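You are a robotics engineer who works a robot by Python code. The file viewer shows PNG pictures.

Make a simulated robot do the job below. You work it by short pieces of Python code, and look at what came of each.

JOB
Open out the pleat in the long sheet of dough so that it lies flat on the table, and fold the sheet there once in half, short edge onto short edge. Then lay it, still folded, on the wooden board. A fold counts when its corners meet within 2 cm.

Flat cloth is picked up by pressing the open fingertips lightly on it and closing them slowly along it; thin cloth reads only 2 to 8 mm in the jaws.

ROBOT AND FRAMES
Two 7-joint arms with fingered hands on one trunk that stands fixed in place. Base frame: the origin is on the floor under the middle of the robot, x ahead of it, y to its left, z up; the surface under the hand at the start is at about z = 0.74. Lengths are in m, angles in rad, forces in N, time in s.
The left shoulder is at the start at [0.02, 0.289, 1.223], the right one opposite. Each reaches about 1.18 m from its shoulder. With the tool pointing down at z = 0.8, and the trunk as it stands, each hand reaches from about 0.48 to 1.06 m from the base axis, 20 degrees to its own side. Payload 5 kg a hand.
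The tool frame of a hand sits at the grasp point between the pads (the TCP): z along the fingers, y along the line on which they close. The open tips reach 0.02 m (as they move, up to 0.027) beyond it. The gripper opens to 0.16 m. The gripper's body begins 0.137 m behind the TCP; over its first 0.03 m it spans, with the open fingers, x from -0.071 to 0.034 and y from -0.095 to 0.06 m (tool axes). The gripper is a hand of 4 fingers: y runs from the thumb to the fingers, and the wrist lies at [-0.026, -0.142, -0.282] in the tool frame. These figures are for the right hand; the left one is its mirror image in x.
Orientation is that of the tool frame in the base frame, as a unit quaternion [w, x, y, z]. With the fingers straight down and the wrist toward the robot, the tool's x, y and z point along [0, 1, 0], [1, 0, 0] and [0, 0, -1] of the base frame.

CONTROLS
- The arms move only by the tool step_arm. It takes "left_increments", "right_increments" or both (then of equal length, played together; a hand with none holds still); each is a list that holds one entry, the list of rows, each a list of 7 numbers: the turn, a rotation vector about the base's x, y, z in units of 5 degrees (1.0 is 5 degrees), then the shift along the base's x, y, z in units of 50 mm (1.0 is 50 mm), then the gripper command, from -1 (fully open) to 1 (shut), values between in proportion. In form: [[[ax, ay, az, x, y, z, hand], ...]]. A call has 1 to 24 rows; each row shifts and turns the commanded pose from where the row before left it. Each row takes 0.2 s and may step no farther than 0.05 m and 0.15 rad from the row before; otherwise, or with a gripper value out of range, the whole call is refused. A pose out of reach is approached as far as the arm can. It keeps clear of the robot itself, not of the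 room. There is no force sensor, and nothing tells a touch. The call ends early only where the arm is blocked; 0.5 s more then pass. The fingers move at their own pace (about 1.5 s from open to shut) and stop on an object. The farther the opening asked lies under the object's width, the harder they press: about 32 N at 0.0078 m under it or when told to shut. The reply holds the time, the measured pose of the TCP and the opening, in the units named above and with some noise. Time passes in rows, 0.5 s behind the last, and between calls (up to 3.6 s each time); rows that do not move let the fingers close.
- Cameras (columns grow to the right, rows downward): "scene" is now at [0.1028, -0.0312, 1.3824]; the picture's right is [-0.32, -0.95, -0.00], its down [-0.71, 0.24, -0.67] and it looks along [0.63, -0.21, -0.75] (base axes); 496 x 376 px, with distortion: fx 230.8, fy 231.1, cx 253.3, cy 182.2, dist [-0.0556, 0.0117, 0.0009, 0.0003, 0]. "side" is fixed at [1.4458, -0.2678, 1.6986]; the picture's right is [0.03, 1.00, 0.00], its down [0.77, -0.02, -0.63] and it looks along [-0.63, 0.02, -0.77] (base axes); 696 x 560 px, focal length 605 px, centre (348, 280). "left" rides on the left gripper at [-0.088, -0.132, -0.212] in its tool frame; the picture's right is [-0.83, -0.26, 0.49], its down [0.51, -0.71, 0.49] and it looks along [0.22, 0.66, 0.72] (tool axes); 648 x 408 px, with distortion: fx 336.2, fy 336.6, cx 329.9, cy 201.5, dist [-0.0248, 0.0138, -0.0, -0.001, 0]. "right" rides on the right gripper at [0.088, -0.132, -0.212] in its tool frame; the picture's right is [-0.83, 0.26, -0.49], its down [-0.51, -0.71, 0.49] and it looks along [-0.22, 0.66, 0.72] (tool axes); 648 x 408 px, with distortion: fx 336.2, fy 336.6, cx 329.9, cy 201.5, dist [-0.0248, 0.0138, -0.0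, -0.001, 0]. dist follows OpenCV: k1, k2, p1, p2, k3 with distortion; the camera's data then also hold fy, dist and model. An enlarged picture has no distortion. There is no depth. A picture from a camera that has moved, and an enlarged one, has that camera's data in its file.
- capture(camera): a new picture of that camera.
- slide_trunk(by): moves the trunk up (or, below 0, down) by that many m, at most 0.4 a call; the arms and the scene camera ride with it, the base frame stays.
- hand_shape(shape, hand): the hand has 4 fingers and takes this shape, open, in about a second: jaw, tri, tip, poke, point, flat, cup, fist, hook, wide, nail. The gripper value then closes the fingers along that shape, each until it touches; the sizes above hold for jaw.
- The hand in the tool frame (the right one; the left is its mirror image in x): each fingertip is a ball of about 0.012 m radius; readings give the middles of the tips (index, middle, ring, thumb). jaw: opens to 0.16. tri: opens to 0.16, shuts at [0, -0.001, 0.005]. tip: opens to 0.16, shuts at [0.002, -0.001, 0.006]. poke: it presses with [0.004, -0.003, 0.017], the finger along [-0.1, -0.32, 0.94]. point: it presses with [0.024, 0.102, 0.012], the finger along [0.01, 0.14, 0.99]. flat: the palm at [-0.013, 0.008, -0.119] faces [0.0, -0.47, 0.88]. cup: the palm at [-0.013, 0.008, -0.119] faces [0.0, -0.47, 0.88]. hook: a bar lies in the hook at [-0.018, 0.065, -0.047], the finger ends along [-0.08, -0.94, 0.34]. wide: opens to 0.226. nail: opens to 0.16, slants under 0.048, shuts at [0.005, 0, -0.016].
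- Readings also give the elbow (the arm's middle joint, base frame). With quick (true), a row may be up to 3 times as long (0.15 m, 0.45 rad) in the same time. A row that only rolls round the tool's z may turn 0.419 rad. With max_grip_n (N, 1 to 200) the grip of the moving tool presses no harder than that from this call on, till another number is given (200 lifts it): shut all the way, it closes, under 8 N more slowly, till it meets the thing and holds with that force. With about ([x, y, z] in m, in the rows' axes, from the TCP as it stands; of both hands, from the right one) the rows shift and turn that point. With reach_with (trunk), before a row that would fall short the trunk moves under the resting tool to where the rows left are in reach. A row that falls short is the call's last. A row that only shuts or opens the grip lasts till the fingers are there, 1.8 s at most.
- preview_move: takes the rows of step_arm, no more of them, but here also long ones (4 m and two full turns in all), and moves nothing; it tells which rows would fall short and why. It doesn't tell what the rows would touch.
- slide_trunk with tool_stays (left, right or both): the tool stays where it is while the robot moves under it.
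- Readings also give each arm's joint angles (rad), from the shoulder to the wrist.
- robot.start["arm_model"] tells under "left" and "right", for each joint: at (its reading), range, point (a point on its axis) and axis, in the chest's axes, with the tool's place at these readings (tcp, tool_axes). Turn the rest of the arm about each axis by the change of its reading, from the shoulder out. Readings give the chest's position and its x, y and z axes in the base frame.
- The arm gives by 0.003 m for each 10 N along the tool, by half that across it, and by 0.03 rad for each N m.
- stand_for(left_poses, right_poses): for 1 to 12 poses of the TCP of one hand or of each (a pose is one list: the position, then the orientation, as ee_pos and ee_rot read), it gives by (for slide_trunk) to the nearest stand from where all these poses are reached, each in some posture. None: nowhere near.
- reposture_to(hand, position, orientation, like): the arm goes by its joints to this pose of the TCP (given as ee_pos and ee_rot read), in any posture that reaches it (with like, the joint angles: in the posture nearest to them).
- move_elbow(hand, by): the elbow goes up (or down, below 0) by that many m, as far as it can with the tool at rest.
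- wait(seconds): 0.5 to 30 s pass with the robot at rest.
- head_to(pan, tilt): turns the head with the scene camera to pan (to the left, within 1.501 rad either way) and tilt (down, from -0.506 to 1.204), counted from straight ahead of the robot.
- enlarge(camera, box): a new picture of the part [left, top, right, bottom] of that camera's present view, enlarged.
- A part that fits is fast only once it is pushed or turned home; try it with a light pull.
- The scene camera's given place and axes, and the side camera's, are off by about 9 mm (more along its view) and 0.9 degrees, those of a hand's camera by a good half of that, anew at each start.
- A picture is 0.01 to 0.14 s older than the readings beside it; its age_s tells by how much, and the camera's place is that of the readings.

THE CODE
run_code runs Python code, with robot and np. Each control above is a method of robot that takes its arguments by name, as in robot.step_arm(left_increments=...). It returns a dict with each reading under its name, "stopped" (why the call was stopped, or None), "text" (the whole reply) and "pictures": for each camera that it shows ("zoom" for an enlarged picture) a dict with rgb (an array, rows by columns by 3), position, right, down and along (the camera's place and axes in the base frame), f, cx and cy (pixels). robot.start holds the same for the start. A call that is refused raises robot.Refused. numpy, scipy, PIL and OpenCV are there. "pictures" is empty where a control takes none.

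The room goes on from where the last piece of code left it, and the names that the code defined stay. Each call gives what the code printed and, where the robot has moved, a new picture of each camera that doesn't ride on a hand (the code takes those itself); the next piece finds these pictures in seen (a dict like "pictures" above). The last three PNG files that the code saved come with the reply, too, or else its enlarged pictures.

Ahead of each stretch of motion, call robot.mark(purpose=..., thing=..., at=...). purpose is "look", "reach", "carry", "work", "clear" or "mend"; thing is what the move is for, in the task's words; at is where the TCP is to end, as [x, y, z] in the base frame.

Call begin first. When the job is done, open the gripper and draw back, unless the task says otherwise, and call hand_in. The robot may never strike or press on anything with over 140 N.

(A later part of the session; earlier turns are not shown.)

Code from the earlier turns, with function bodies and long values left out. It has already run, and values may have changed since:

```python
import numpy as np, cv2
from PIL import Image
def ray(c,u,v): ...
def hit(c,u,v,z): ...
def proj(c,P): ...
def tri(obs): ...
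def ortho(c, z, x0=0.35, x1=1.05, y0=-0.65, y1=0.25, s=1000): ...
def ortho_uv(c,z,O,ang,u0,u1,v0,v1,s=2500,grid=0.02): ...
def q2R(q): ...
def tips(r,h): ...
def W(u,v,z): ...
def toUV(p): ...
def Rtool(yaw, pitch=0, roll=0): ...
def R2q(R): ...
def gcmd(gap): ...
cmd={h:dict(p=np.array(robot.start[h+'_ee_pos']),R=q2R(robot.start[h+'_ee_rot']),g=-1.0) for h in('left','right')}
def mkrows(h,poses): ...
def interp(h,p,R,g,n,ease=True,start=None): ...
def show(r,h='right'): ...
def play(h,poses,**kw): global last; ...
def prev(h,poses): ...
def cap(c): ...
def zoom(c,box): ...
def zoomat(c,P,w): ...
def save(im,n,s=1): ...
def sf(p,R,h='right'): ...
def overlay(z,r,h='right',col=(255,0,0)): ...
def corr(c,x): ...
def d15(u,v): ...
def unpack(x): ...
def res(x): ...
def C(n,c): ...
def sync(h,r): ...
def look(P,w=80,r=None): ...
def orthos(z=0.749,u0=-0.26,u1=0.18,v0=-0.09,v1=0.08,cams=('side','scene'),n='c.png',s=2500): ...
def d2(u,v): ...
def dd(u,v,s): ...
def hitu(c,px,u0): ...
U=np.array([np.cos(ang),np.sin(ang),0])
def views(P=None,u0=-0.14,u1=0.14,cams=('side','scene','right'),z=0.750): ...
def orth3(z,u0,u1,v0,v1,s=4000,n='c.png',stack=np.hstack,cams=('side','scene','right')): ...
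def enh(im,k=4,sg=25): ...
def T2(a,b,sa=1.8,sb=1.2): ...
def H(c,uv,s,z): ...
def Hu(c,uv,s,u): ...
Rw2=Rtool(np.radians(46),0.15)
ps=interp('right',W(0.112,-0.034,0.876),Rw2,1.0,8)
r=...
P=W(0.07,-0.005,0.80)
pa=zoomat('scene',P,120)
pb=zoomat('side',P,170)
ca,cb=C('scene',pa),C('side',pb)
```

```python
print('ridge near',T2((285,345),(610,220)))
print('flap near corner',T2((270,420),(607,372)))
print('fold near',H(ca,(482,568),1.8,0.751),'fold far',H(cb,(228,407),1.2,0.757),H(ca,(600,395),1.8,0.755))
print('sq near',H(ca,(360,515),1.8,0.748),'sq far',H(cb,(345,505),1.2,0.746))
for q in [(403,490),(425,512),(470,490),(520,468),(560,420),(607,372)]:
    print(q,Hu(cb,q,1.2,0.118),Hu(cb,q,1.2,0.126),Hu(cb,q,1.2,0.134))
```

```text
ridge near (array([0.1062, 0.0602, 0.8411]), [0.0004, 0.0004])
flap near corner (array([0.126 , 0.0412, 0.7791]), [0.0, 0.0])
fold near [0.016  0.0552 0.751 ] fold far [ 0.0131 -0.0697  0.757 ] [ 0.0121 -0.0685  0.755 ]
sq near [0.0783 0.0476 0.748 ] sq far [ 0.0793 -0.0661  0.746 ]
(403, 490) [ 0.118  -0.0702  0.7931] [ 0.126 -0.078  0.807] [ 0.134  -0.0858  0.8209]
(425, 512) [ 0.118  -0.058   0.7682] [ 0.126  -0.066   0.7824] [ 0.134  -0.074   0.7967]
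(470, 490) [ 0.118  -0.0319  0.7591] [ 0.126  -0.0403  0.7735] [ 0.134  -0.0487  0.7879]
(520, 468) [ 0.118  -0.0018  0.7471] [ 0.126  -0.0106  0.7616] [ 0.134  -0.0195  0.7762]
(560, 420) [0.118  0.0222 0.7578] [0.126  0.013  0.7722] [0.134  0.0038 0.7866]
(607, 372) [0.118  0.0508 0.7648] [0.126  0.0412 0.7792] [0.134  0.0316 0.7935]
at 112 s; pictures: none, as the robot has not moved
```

```python
def Rp(p,y=46): return Rtool(np.radians(y),p)
robot.mark(purpose='mend',thing='upper half of the dough sheet',at=list(W(0.092,-0.034,0.827)))
ps=[(W(u,-0.034,z),Rp(p),1.0) for u,z,p in [(0.1115,0.869,0.18),(0.108,0.860,0.22),(0.102,0.851,0.26),(0.096,0.842,0.3),(0.093,0.834,0.33),(0.092,0.827,0.35)]]
r=play('right',ps)
def look(P,wa=120,wb=170,rc=True):
    global pa,pb,ca,cb
    pa=zoomat('scene',P,wa);pb=zoomat('side',P,wb)
    ca,cb=C('scene',pa),C('side',pb)
    save(pa,'a.png',1.8);save(pb,'b.png',1.2)
    if rc: save(cap('right'),'c.png',1.4)
look(W(0.09,-0.005,0.78),100,150)
```

```text
t 114.0 stopped None pos uvz [ 0.0934 -0.0307  0.8238] err [-0.0012  0.0033 -0.0032] rot err [-0.0067  0.0025  0.0038] gap 0.0064
 tips tool [[0.011, 0.0157, 0.0058], [-0.0195, 0.0109, 0.0035], [-0.0495, 0.0112, -0.0003], [0.0021, -0.008, 0.0021]]
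 tips uvz [[0.1097, -0.0191, 0.8236], [0.1056, -0.0498, 0.8242], [0.1058, -0.0798, 0.828], [0.0865, -0.0289, 0.8191]]
at 114 s; pictures: scene, side, a.png, b.png, c.png
```

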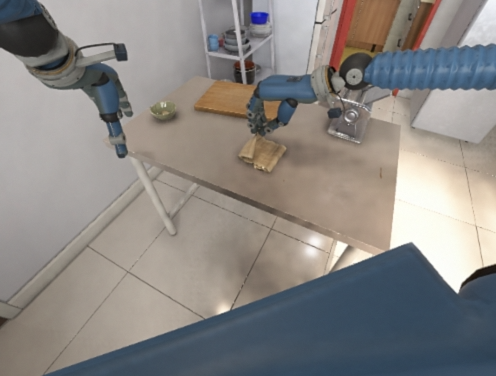

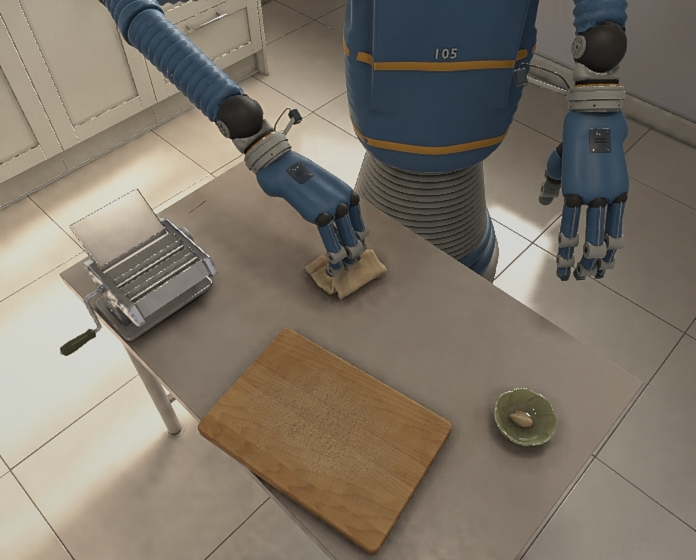

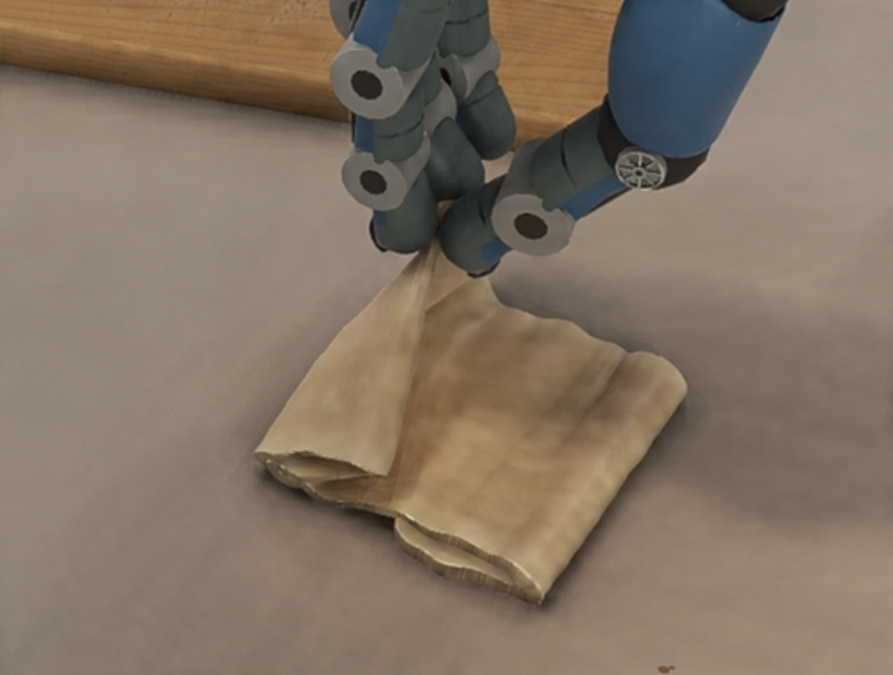

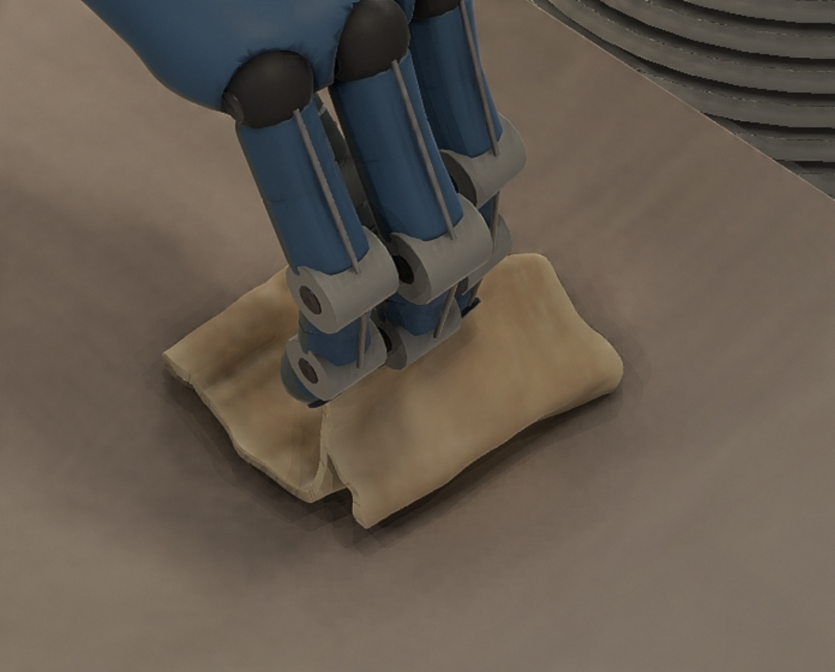

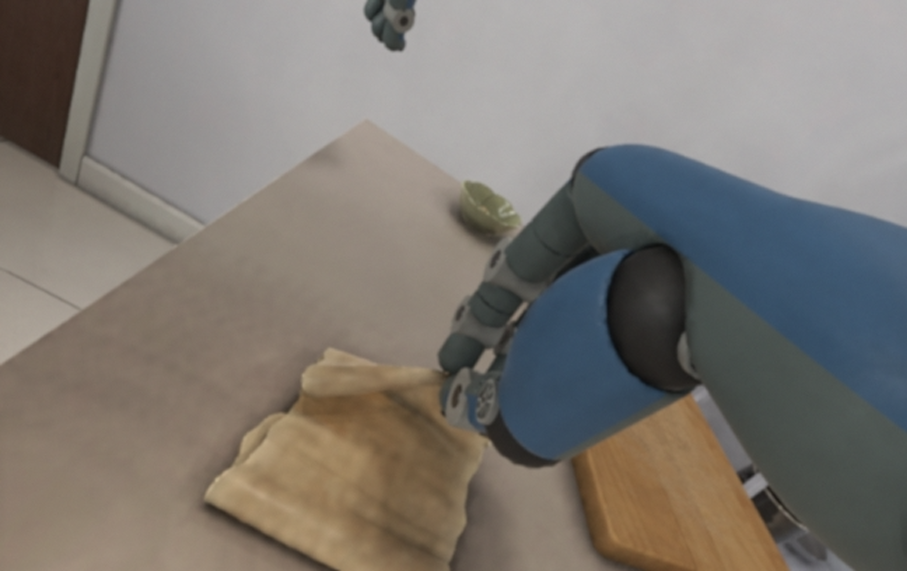

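```python
names=[k for k,v in globals().items() if isinstance(v,dict) and 'rgb' in v]
print(names)
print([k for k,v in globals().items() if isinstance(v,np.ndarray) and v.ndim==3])
import os
print(sorted(f for f in os.listdir('.') if f.endswith('.png'))[:600])
```

```text
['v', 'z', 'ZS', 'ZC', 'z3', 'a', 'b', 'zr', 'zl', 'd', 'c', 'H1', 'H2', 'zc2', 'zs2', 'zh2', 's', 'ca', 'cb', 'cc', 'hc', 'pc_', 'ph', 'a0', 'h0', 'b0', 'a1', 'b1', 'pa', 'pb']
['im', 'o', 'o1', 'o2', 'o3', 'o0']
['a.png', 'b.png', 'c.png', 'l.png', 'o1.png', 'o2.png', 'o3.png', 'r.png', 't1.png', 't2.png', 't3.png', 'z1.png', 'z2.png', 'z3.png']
at 114 s; pictures: none, as the robot has not moved
```

```python
tiles=[]
for k in names:
    im_=cv2.resize(globals()[k]['rgb'],(330,260)).copy()
    cv2.putText(im_,k,(5,22),cv2.FONT_HERSHEY_SIMPLEX,0.8,(255,255,0),2);tiles.append(im_)
while len(tiles)%6: tiles.append(np.zeros((260,330,3),np.uint8))
save(np.vstack([np.hstack(tiles[i:i+6]) for i in range(0,len(tiles),6)]),'a.png')
tiles=[]
for k in ['l.png','o1.png','o2.png','o3.png','r.png','t1.png','t2.png','t3.png','z1.png','z2.png','z3.png']:
    im_=cv2.resize(np.array(Image.open(k).convert('RGB')),(440,330)).copy()
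    cv2.putText(im_,k,(5,22),cv2.FONT_HERSHEY_SIMPLEX,0.8,(255,255,0),2);tiles.append(im_)
while len(tiles)%4: tiles.append(np.zeros((330,440,3),np.uint8))
save(np.vstack([np.hstack(tiles[i:i+4]) for i in range(0,len(tiles),4)]),'b.png')
```

```text
at 114 s; pictures: a.png, b.png
```

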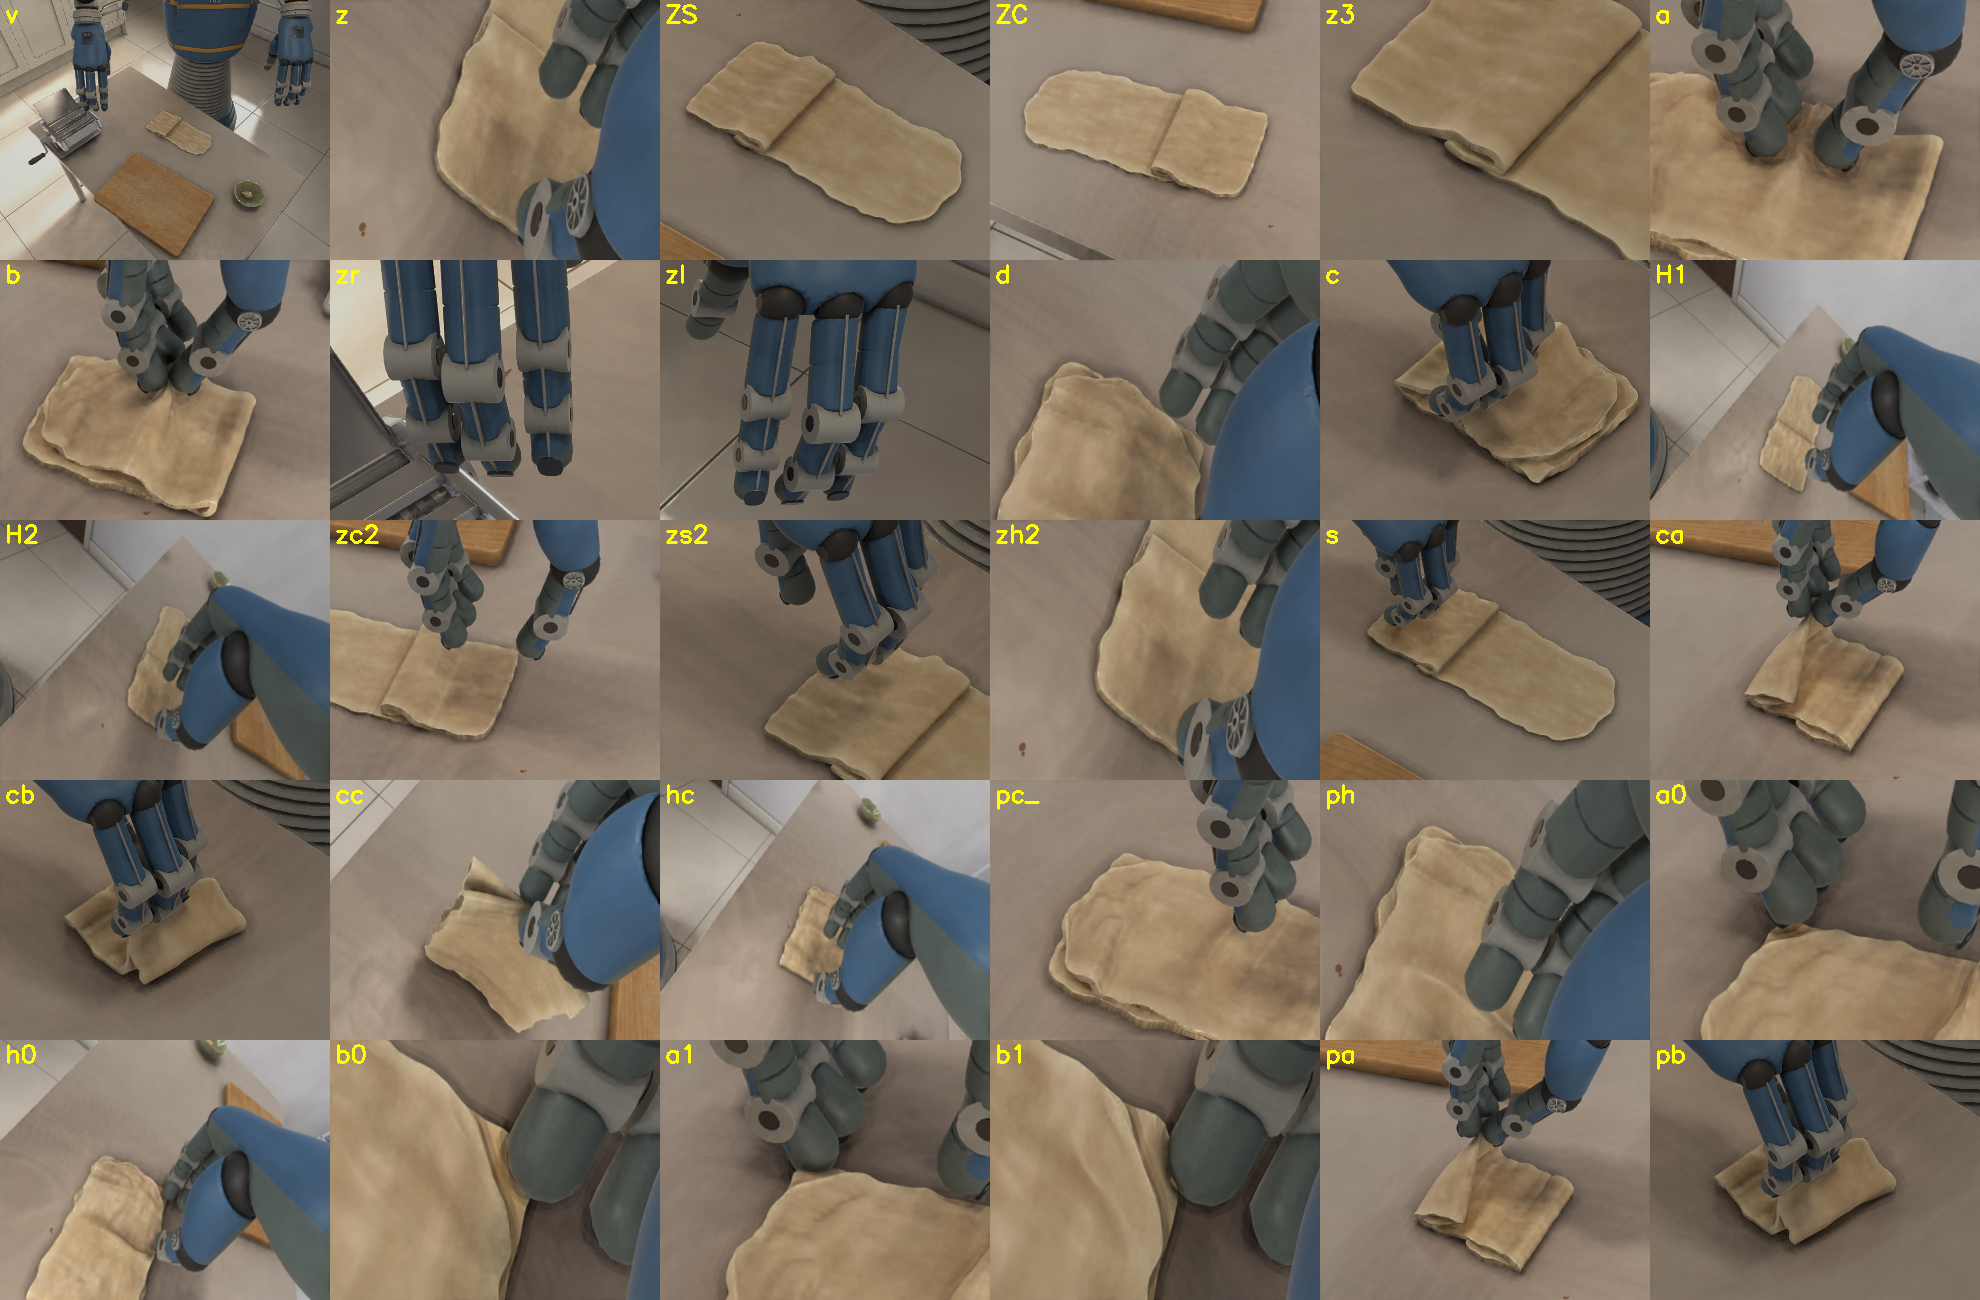

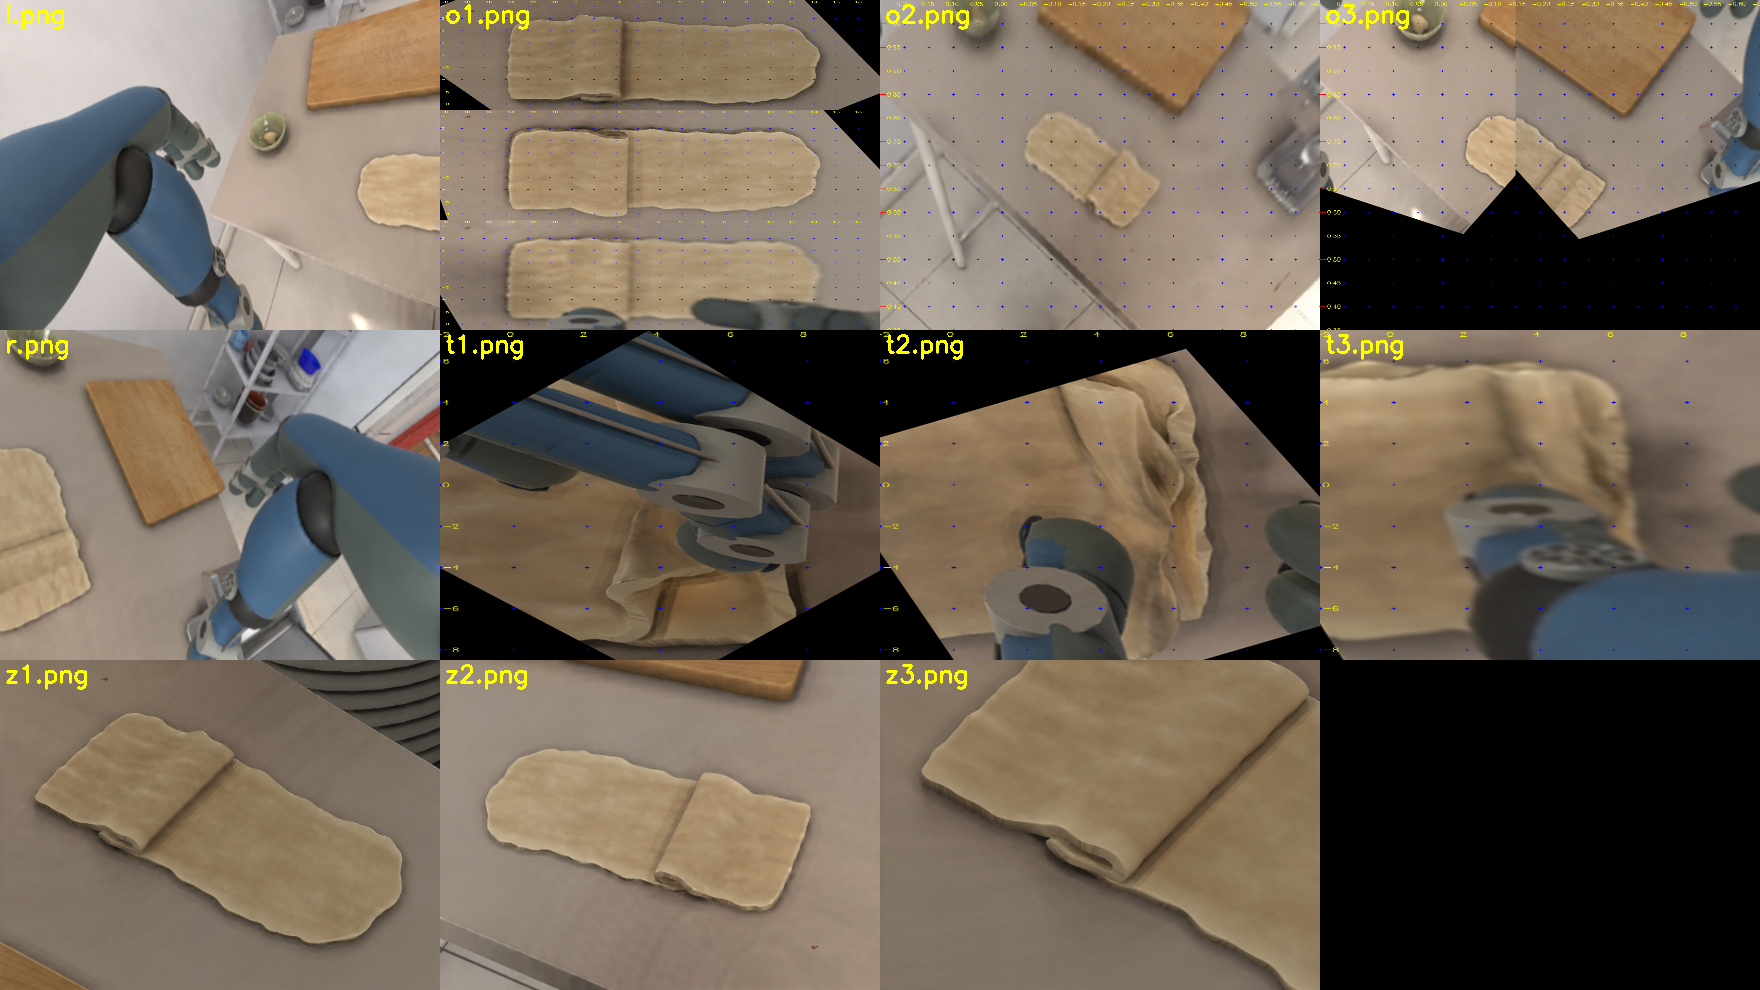

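```python
from scipy.interpolate import PchipInterpolator
def path(keys,n,h='right'):
    # keys: (u,v,z,yaw_deg,pitch,g); smooth, evenly paced with soft ends
    K=np.array(keys,float);d=np.r_[0,np.cumsum(np.linalg.norm(np.diff(K[:,:3],axis=0),axis=1)+1e-4)]
    f=PchipInterpolator(d/d[-1],K,axis=0);out=[]
    for i in range(1,n+1):
        t=i/n;s=0.5*t+0.5*(0.5-0.5*np.cos(np.pi*t));k=f(s)
        out.append((W(*k[:3]),Rtool(np.radians(k[3]),k[4]),float(np.clip(k[5],-1,1))))
    return out
keys=[(0.092,-0.034,0.827,46,0.35,1),(0.086,-0.035,0.875,46,0.33,1),(0.055,-0.037,0.911,46,0.3,1),(0.010,-0.038,0.925,46,0.3,1),(-0.032,-0.039,0.910,46,0.3,1),(-0.078,-0.039,0.872,46,0.3,1),(-0.118,-0.039,0.835,46,0.3,1),(-0.152,-0.039,0.797,46,0.3,1),(-0.174,-0.039,0.773,46,0.3,1)]
ps=path(keys,20)
r=prev('right',ps)
if 'every row is in reach' in r['text']:
    robot.mark(purpose='mend',thing='dough sheet',at=list(ps[-1][0]))
    r=play('right',ps)
    look(W(-0.045,-0.005,0.76),140,190)
```

```text
every row is in reach
right fingertips at the last pose, as now bent (base frame): [[0.489, -0.422, 0.77], [0.508, -0.448, 0.771], [0.528, -0.469, 0.775], [0.479, -0.446, 0.767]]
t 119.3 stopped None pos uvz [-0.1739 -0.036   0.7716] err [-0.0021  0.0022 -0.0014] rot err [-0.0005  0.0018  0.0029] gap 0.0062
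 tips tool [[0.011, 0.0157, 0.0058], [-0.0203, 0.0111, 0.0031], [-0.0495, 0.0112, -0.0003], [0.0021, -0.008, 0.0021]]
 tips uvz [[-0.1577, -0.0244, 0.7707], [-0.1617, -0.0558, 0.7719], [-0.1615, -0.085, 0.7751], [-0.1811, -0.0341, 0.7672]]
at 119 s; pictures: scene, side, a.png, b.png, c.png
```

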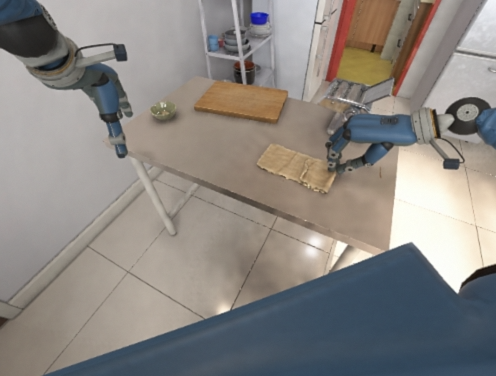

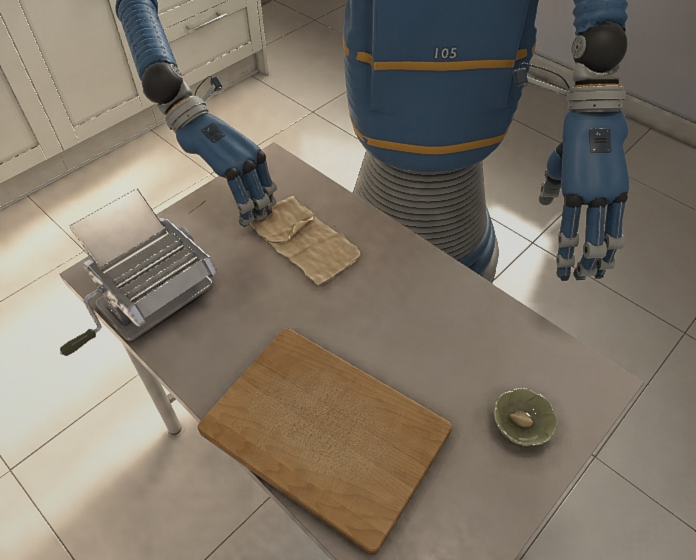

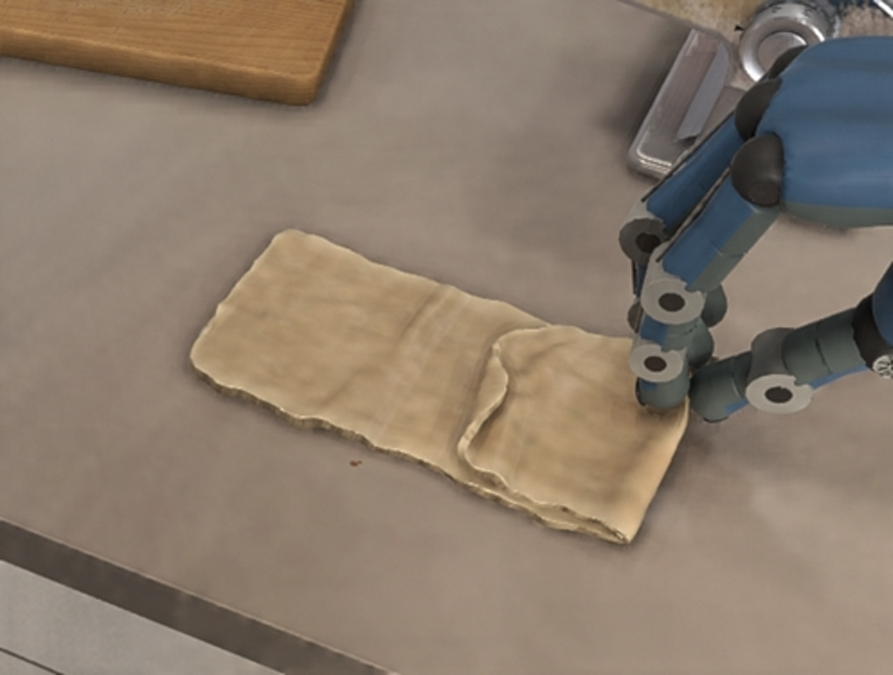

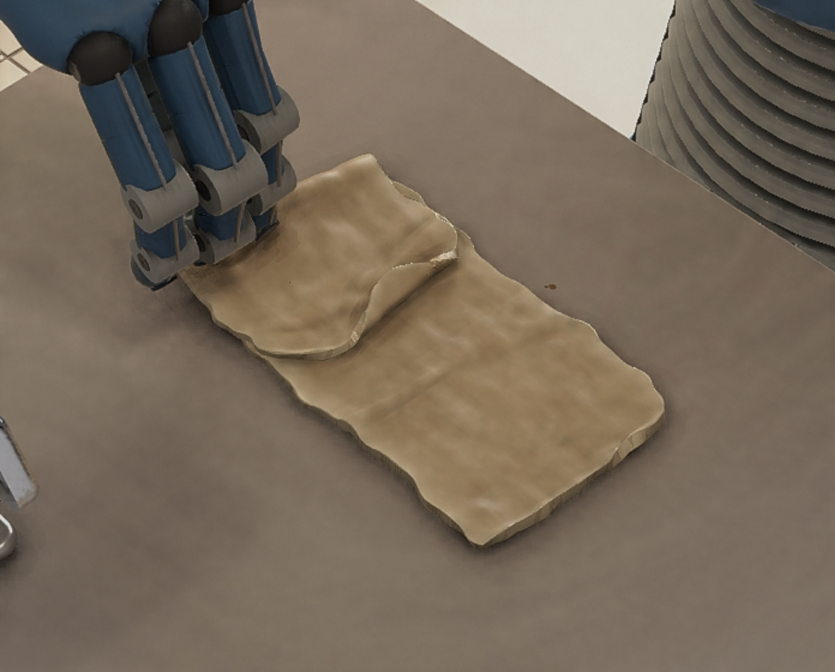

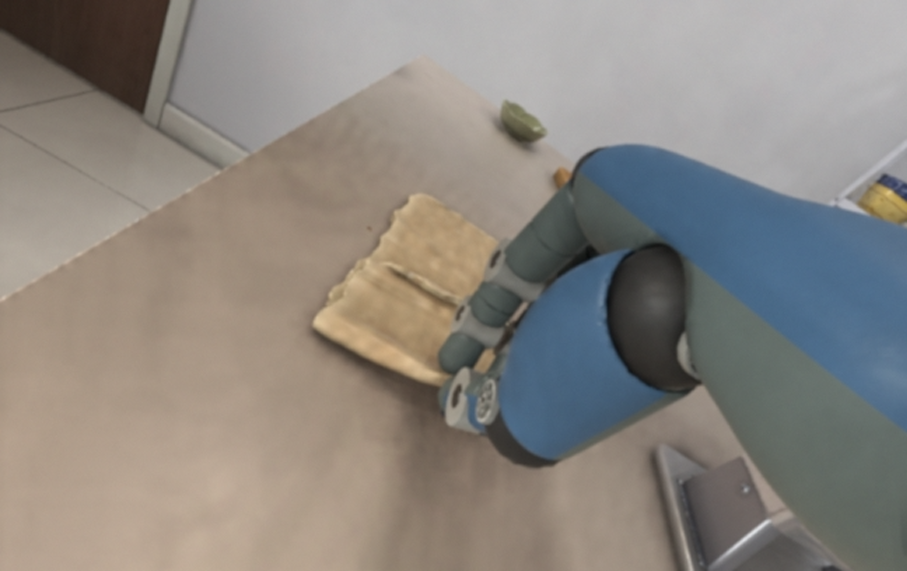

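```python
look(W(-0.08,-0.005,0.76),62,100,rc=False)
pr=cap('right');q=proj(pr,W(-0.08,-0.005,0.76))[0];print(q)
pz=zoom('right',[q[0]-70,q[1]-44,q[0]+70,q[1]+44]);cz=C('right',pz);save(pz,'c.png',1.4)
```

```text
[315.7982 203.0509]
at 119 s; pictures: a.png, b.png, c.png
```

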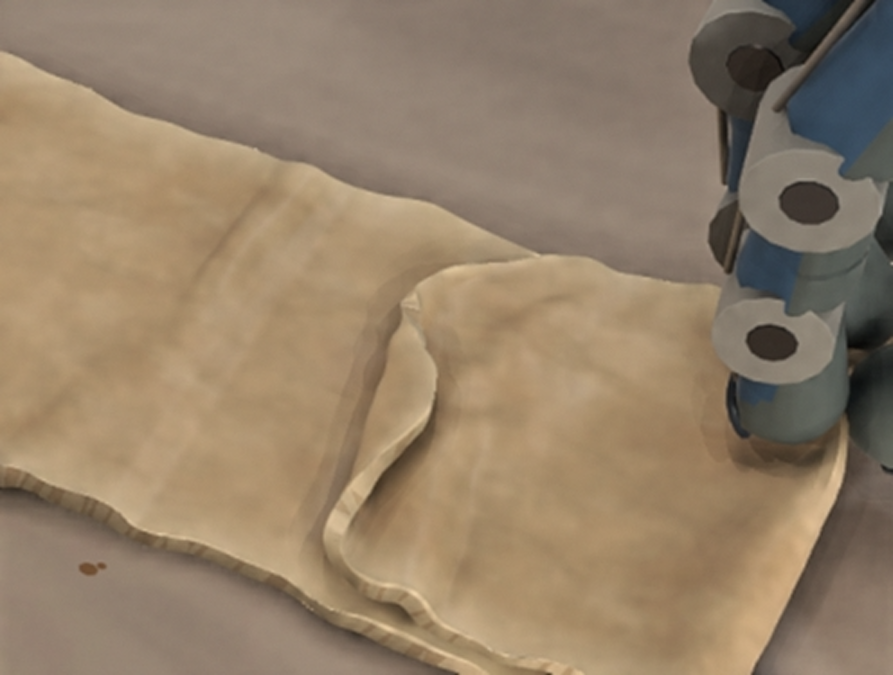

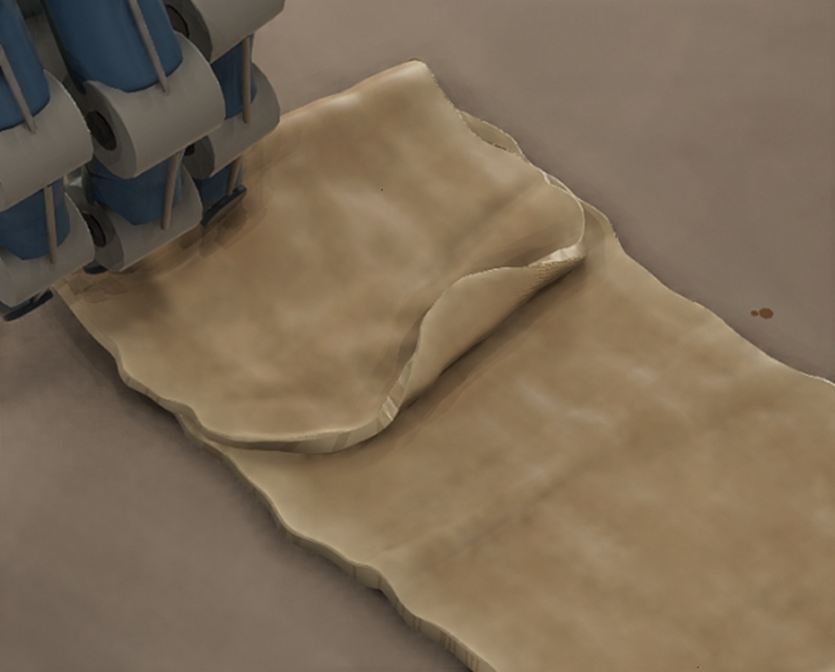

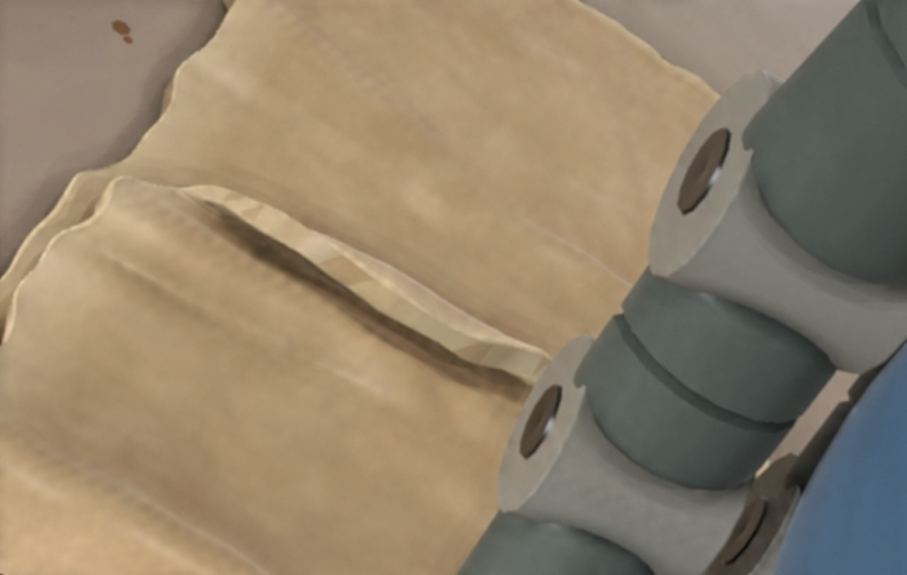

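```python
def curve(pts,n=200):
    pts=np.array(pts,float);d=np.r_[0,np.cumsum(np.linalg.norm(np.diff(pts,axis=0),axis=1))]
    return PchipInterpolator(d,pts,axis=0)(np.linspace(0,d[-1],n))
def match(c1,p1,s1,c2,cur,s2):
    best=None
    for q in curve(cur):
        p,e=tri([(c1,*dd(*p1,s1)),(c2,*dd(*q,s2))])
        if best is None or e[0]<best[1]: best=(p,e[0],q)
    return np.round(toUV(best[0]),4),best[1],np.round(best[2])
sc=[(410,305),(422,335),(436,370),(435,400),(420,430),(390,462),(360,500),(340,535)]
rc=[(190,188),(260,205),(330,240),(400,292),(470,332),(545,352)]
for p in [(412,360),(422,320),(445,290),(470,274),(500,267),(535,264)]:
    print(p,match(cb,p,1.2,ca,sc,1.8),match(cb,p,1.2,cz,rc,1.4))
print('heel',[H(cb,p,1.2,0.752) for p in [(400,410),(450,365),(500,322),(560,278)]],[H(ca,p,1.8,0.754) for p in [(400,325),(375,385),(355,460),(328,530)]])
print('fold',H(cb,(420,62),1.2,0.755),H(cb,(55,285),1.2,0.755))
```

```text
(412, 360) (array([-0.0853, -0.0146,  0.7483]), 0.0, array([435., 398.])) (array([-0.0772, -0.0209,  0.7589]), 0.0001, array([533., 350.]))
(422, 320) (array([-0.0828, -0.0119,  0.763 ]), 0.0, array([432., 354.])) (array([-0.0848, -0.0104,  0.7605]), 0.0, array([477., 335.]))
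(445, 290) (array([-0.0878,  0.0005,  0.7615]), 0.0, array([435., 403.])) (array([-0.0878,  0.0006,  0.7615]), 0.0, array([419., 305.]))
(470, 274) (array([-0.0877,  0.0093,  0.7612]), 0.0, array([421., 429.])) (array([-0.0873,  0.009 ,  0.7616]), 0.0001, array([375., 274.]))
(500, 267) (array([-0.0852,  0.0176,  0.7595]), 0.0, array([396., 455.])) (array([-0.0844,  0.0169,  0.7606]), 0.0, array([334., 243.]))
(535, 264) (array([-0.0823,  0.0271,  0.7558]), 0.0, array([366., 491.])) (array([-0.0809,  0.026 ,  0.7577]), 0.0, array([282., 214.]))
heel [array([-0.0715, -0.031 ,  0.752 ]), array([-0.0741, -0.0111,  0.752 ]), array([-0.0762,  0.0086,  0.752 ]), array([-0.0767,  0.0307,  0.752 ])] [array([-0.0718, -0.0273,  0.754 ]), array([-0.0731, -0.0064,  0.754 ]), array([-0.0768,  0.0175,  0.754 ]), array([-0.0786,  0.0398,  0.754 ])]
fold [-0.1621  0.0587  0.755 ] [-0.1675 -0.066   0.755 ]
at 119 s; pictures: none, as the robot has not moved
```

```python
g3=gcmd(0.032)
p0=cmd['right']['p'].copy();R0_=cmd['right']['R']
ps=[(p0+[0,0,-0.001],R0_,gcmd(0.020)),(p0+[0,0,0.002],R0_,g3)]
ps+=path([(-0.174,-0.039,0.775,46,0.3,g3),(-0.171,-0.038,0.797,46,0.27,g3),(-0.13,-0.022,0.808,46.5,0.14,g3),(-0.088,-0.006,0.798,47,0.02,g3),(-0.081,-0.004,0.786,47,0.0,g3)],9)
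r=prev('right',ps)
if 'every row is in reach' in r['text']:
    robot.mark(purpose='mend',thing='round end of the dough sheet',at=list(ps[-1][0]))
    r=play('right',ps)
    look(W(-0.08,-0.005,0.765),62,100,rc=False)
    pr=cap('right');q=proj(pr,W(-0.08,-0.005,0.76))[0]
    pz=zoom('right',[q[0]-110,q[1]-69,q[0]+110,q[1]+69]);cz=C('right',pz);save(pz,'c.png',1.4)
```

```text
every row is in reach
right fingertips at the last pose, as now bent (base frame): [[0.53, -0.333, 0.779], [0.55, -0.358, 0.782], [0.571, -0.378, 0.785], [0.521, -0.357, 0.783]]
t 122.1 stopped None pos uvz [-0.0828 -0.001   0.7854] err [-0.0033  0.0009 -0.0006] rot err [-0.0019  0.0007  0.0032] gap 0.0323
 tips tool [[0.0101, 0.0277, 0.0071], [-0.019, 0.0281, 0.0056], [-0.0487, 0.0291, -0.0003], [0.0001, -0.0303, 0.005]]
 tips uvz [[-0.0557, 0.0106, 0.7782], [-0.0537, -0.0184, 0.7798], [-0.051, -0.048, 0.7857], [-0.113, -0.0026, 0.7805]]
at 122 s; pictures: scene, side, a.png, b.png, c.png
```

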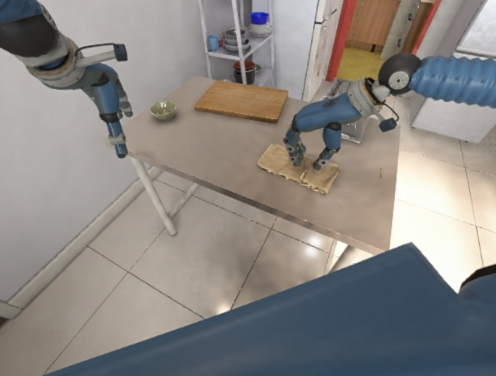

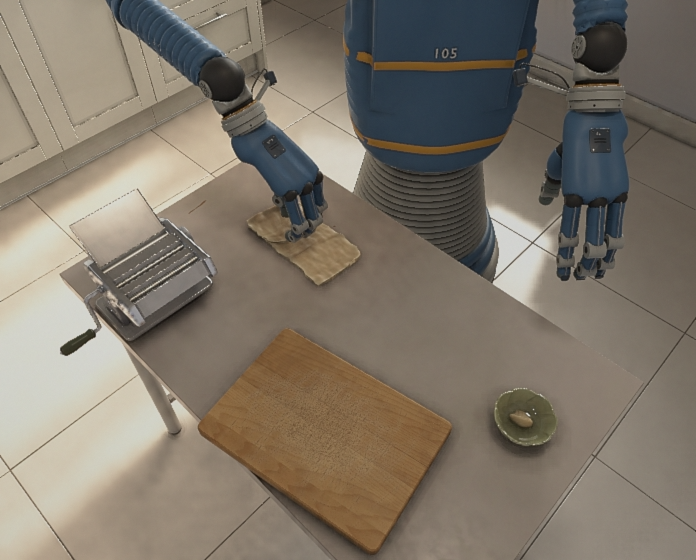

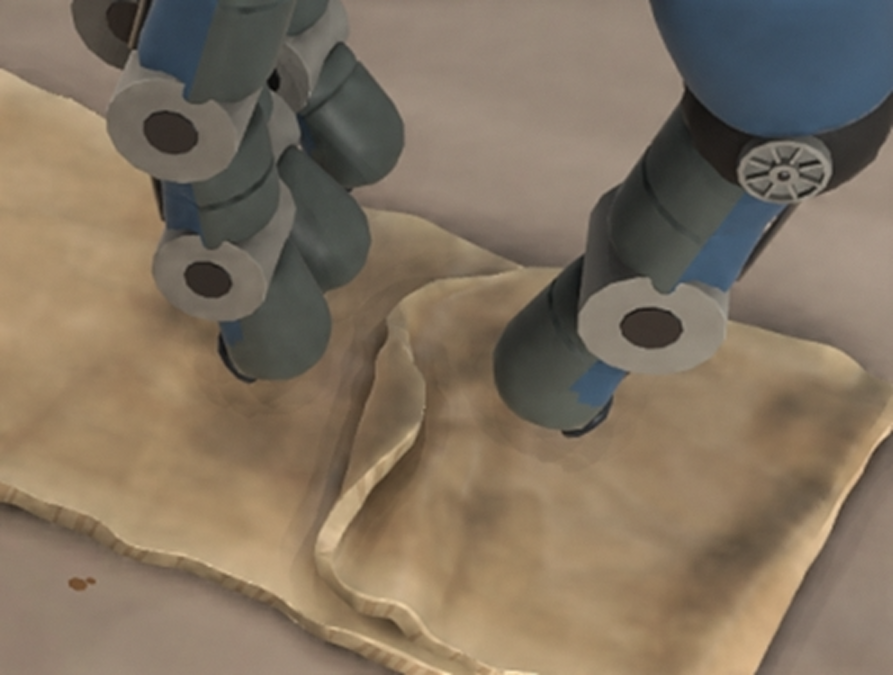

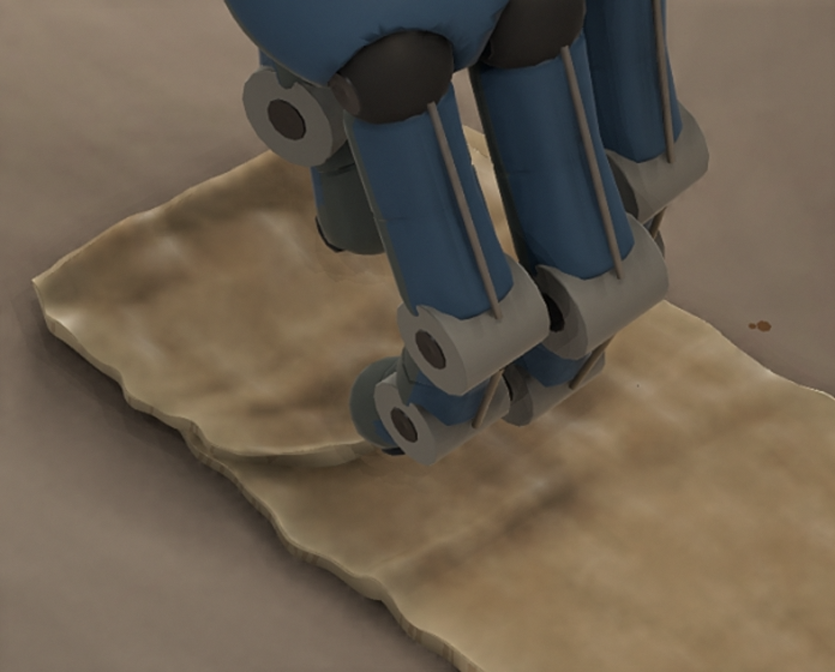

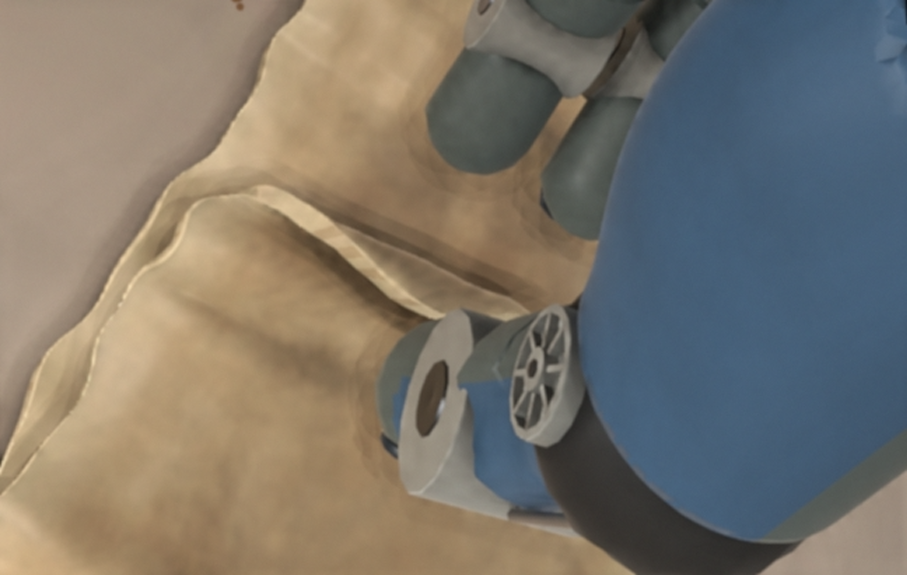

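```python
Rl=Rp(0.0,47)
robot.mark(purpose='mend',thing='round end of the dough sheet',at=list(W(-0.074,-0.004,0.770)))
ps=[(W(u,-0.004,z),Rl,gcmd(g)) for u,z,g in [(-0.080,0.779,0.032),(-0.0795,0.772,0.032),(-0.079,0.7685,0.031),(-0.0775,0.768,0.026),(-0.076,0.768,0.022),(-0.075,0.769,0.018),(-0.074,0.770,0.014)]]
r=play('right',ps,max_grip_n=20)
def look3(P,wa=62,wb=100,wr=110):
    global pz,cz
    look(P,wa,wb,rc=False)
    pr=cap('right');q=proj(pr,P)[0];hr=wr*408/648
    l=np.clip(q[0]-wr,0,648-2*wr);t=np.clip(q[1]-hr,0,408-2*hr)
    pz=zoom('right',[l,t,l+2*wr,t+2*hr]);cz=C('right',pz);save(pz,'c.png',1.4)
look3(W(-0.078,0.0,0.762),45,100,70)
```

```text
t 124.1 stopped None pos uvz [-0.0742  0.0001  0.7693] err [-0.003   0.0028 -0.0007] rot err [0.     0.     0.0032] gap 0.0198
 tips tool [[0.0103, 0.0174, 0.0054], [-0.0196, 0.021, 0.0048], [-0.0495, 0.0179, 0.0003], [0.0002, -0.0181, 0.0034]]
 tips uvz [[-0.0574, 0.0113, 0.7639], [-0.0522, -0.0183, 0.7645], [-0.0536, -0.0484, 0.769], [-0.0923, -0.0007, 0.7659]]
at 124 s; pictures: scene, side, a.png, b.png, c.png
```

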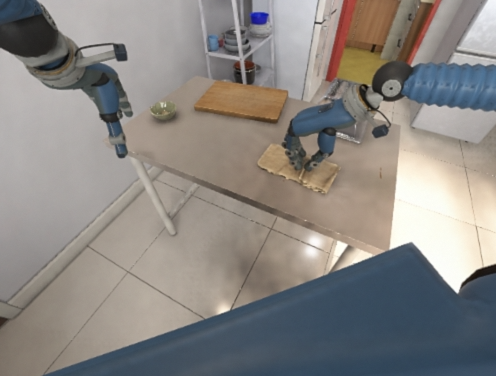

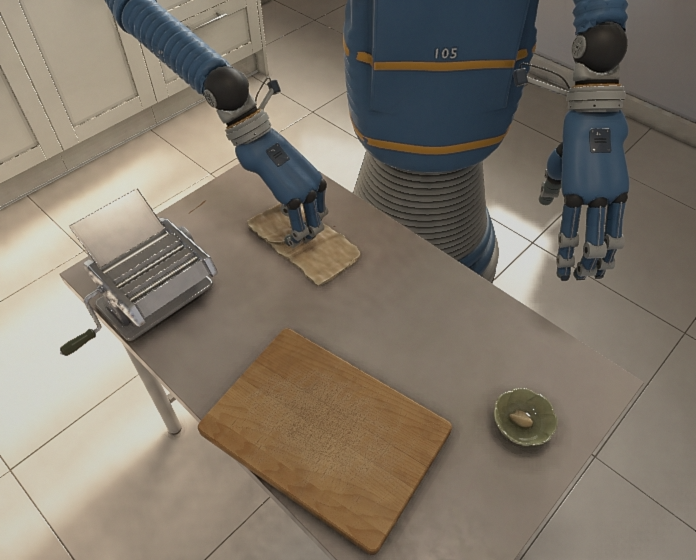

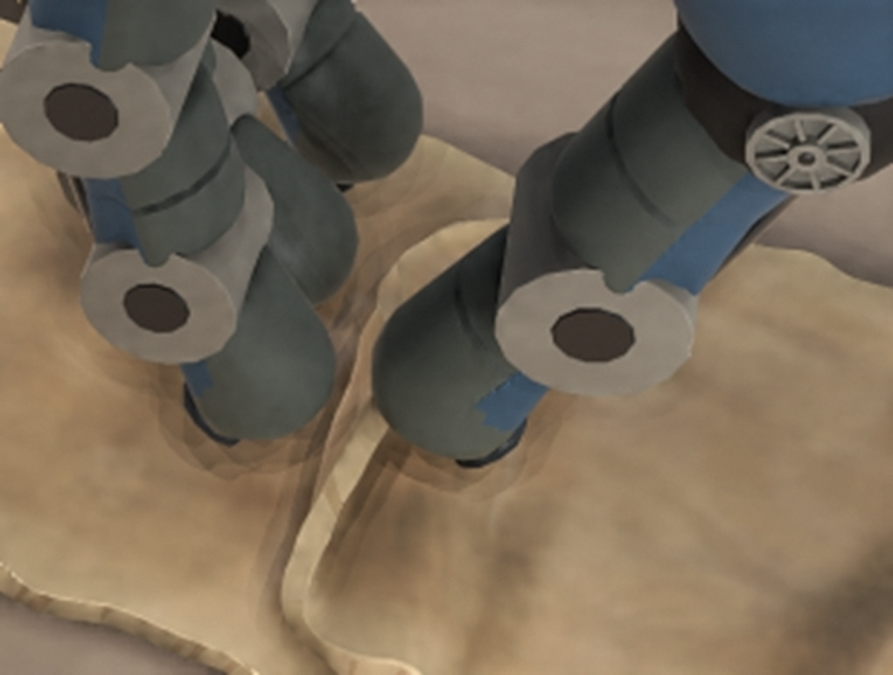

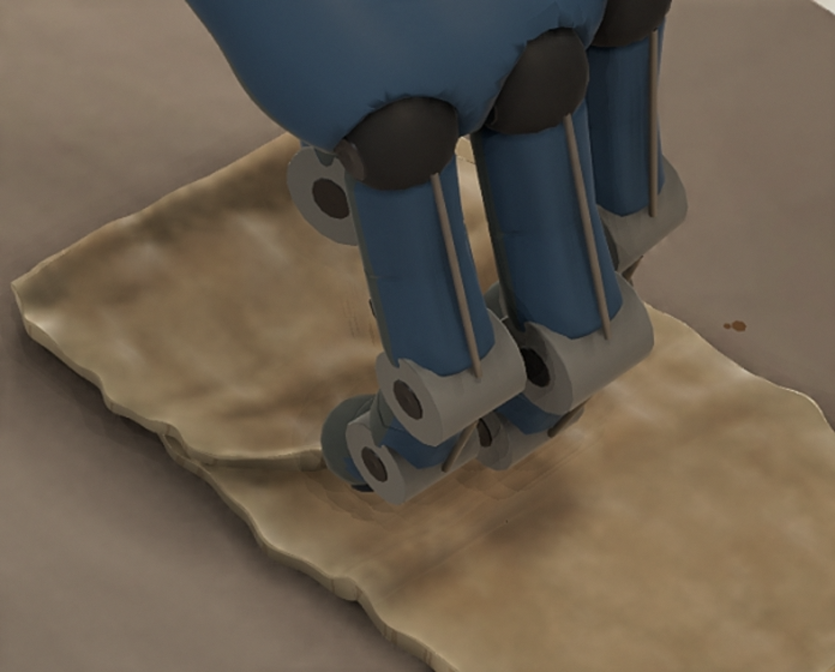

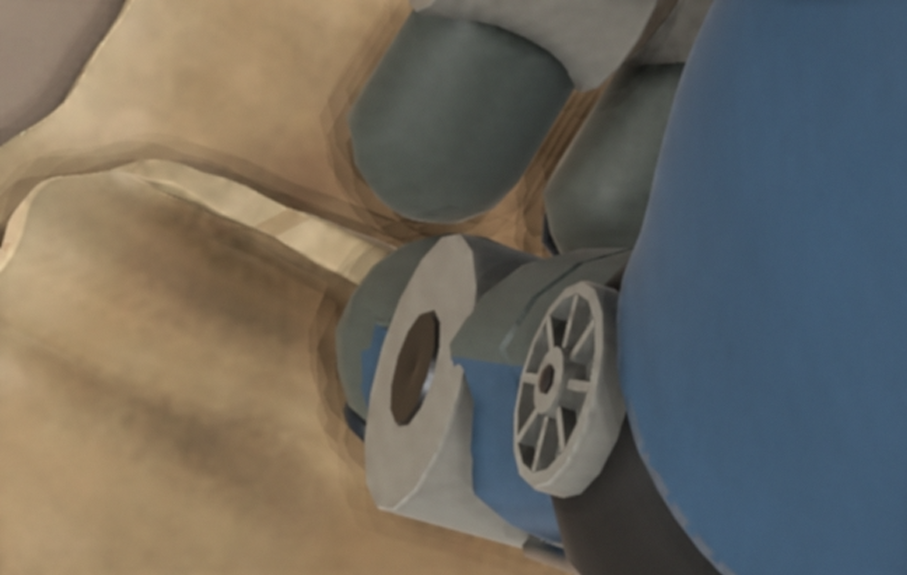

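```python
sc=[(385,410),(372,428),(340,480),(305,550),(292,600),(305,640)]
for p in [(367,263),(330,245),(290,226),(210,191),(150,171)]:
    print(p,match(cz,p,1.4,ca,sc,1.8))
rr=robot.capture(camera='right');print(rr['text'][:900])
```

```text
(367, 263) (array([-0.0769,  0.0079,  0.7564]), 0.0, array([360., 446.]))
(330, 245) (array([-0.0762,  0.0127,  0.7539]), 0.0, array([343., 475.]))
(290, 226) (array([-0.0756,  0.018 ,  0.7516]), 0.0, array([326., 505.]))
(210, 191) (array([-0.0756,  0.0288,  0.7485]), 0.0, array([300., 564.]))
(150, 171) (array([-0.0773,  0.0369,  0.7477]), 0.0, array([292., 605.]))
taken
at 124 s; pictures: none, as the robot has not moved
```

```python
T=np.array([W(-0.0574,0.0113,0.7639),W(-0.0522,-0.0183,0.7645),W(-0.0536,-0.0484,0.769),W(-0.0923,-0.0007,0.7659)])
def overlay(c,pic,s,T,extra=()):
    im=cv2.resize(pic['rgb'],None,fx=s,fy=s,interpolation=cv2.INTER_CUBIC).copy()
    for t in T:
        q=(proj(c,t)[0]+0.5)*s-0.5;q2=(proj(c,t+0.012*np.array(c['right']))[0]+0.5)*s-0.5
        cv2.circle(im,tuple(np.round(q).astype(int)),int(np.linalg.norm(q2-q)),(255,255,0),1)
    for t,col in extra:
        q=(proj(c,t)[0]+0.5)*s-0.5;cv2.circle(im,tuple(np.round(q).astype(int)),3,col,-1)
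    return im
ex=[(W(u,0.012,z),col) for u in (-0.082,-0.078,-0.074) for z,col in ((0.756,(255,0,0)),(0.761,(0,255,0)),(0.766,(0,0,255)))]
save(overlay(ca,pa,1.8,T,ex),'a.png');save(overlay(cz,pz,1.4,T,ex),'c.png')
pl=cap('left');q=proj(pl,W(-0.078,0,0.76))[0];print(q)
pzl=zoom('left',[max(0,q[0]-54),max(0,q[1]-34),min(648,q[0]+54),min(408,q[1]+34)]) if 0<q[0]<648 and 0<q[1]<408 else pl
save(pzl,'b.png',1.4)
```

```text
[3671.4905  181.1312]
at 124 s; pictures: a.png, c.png, b.png
```

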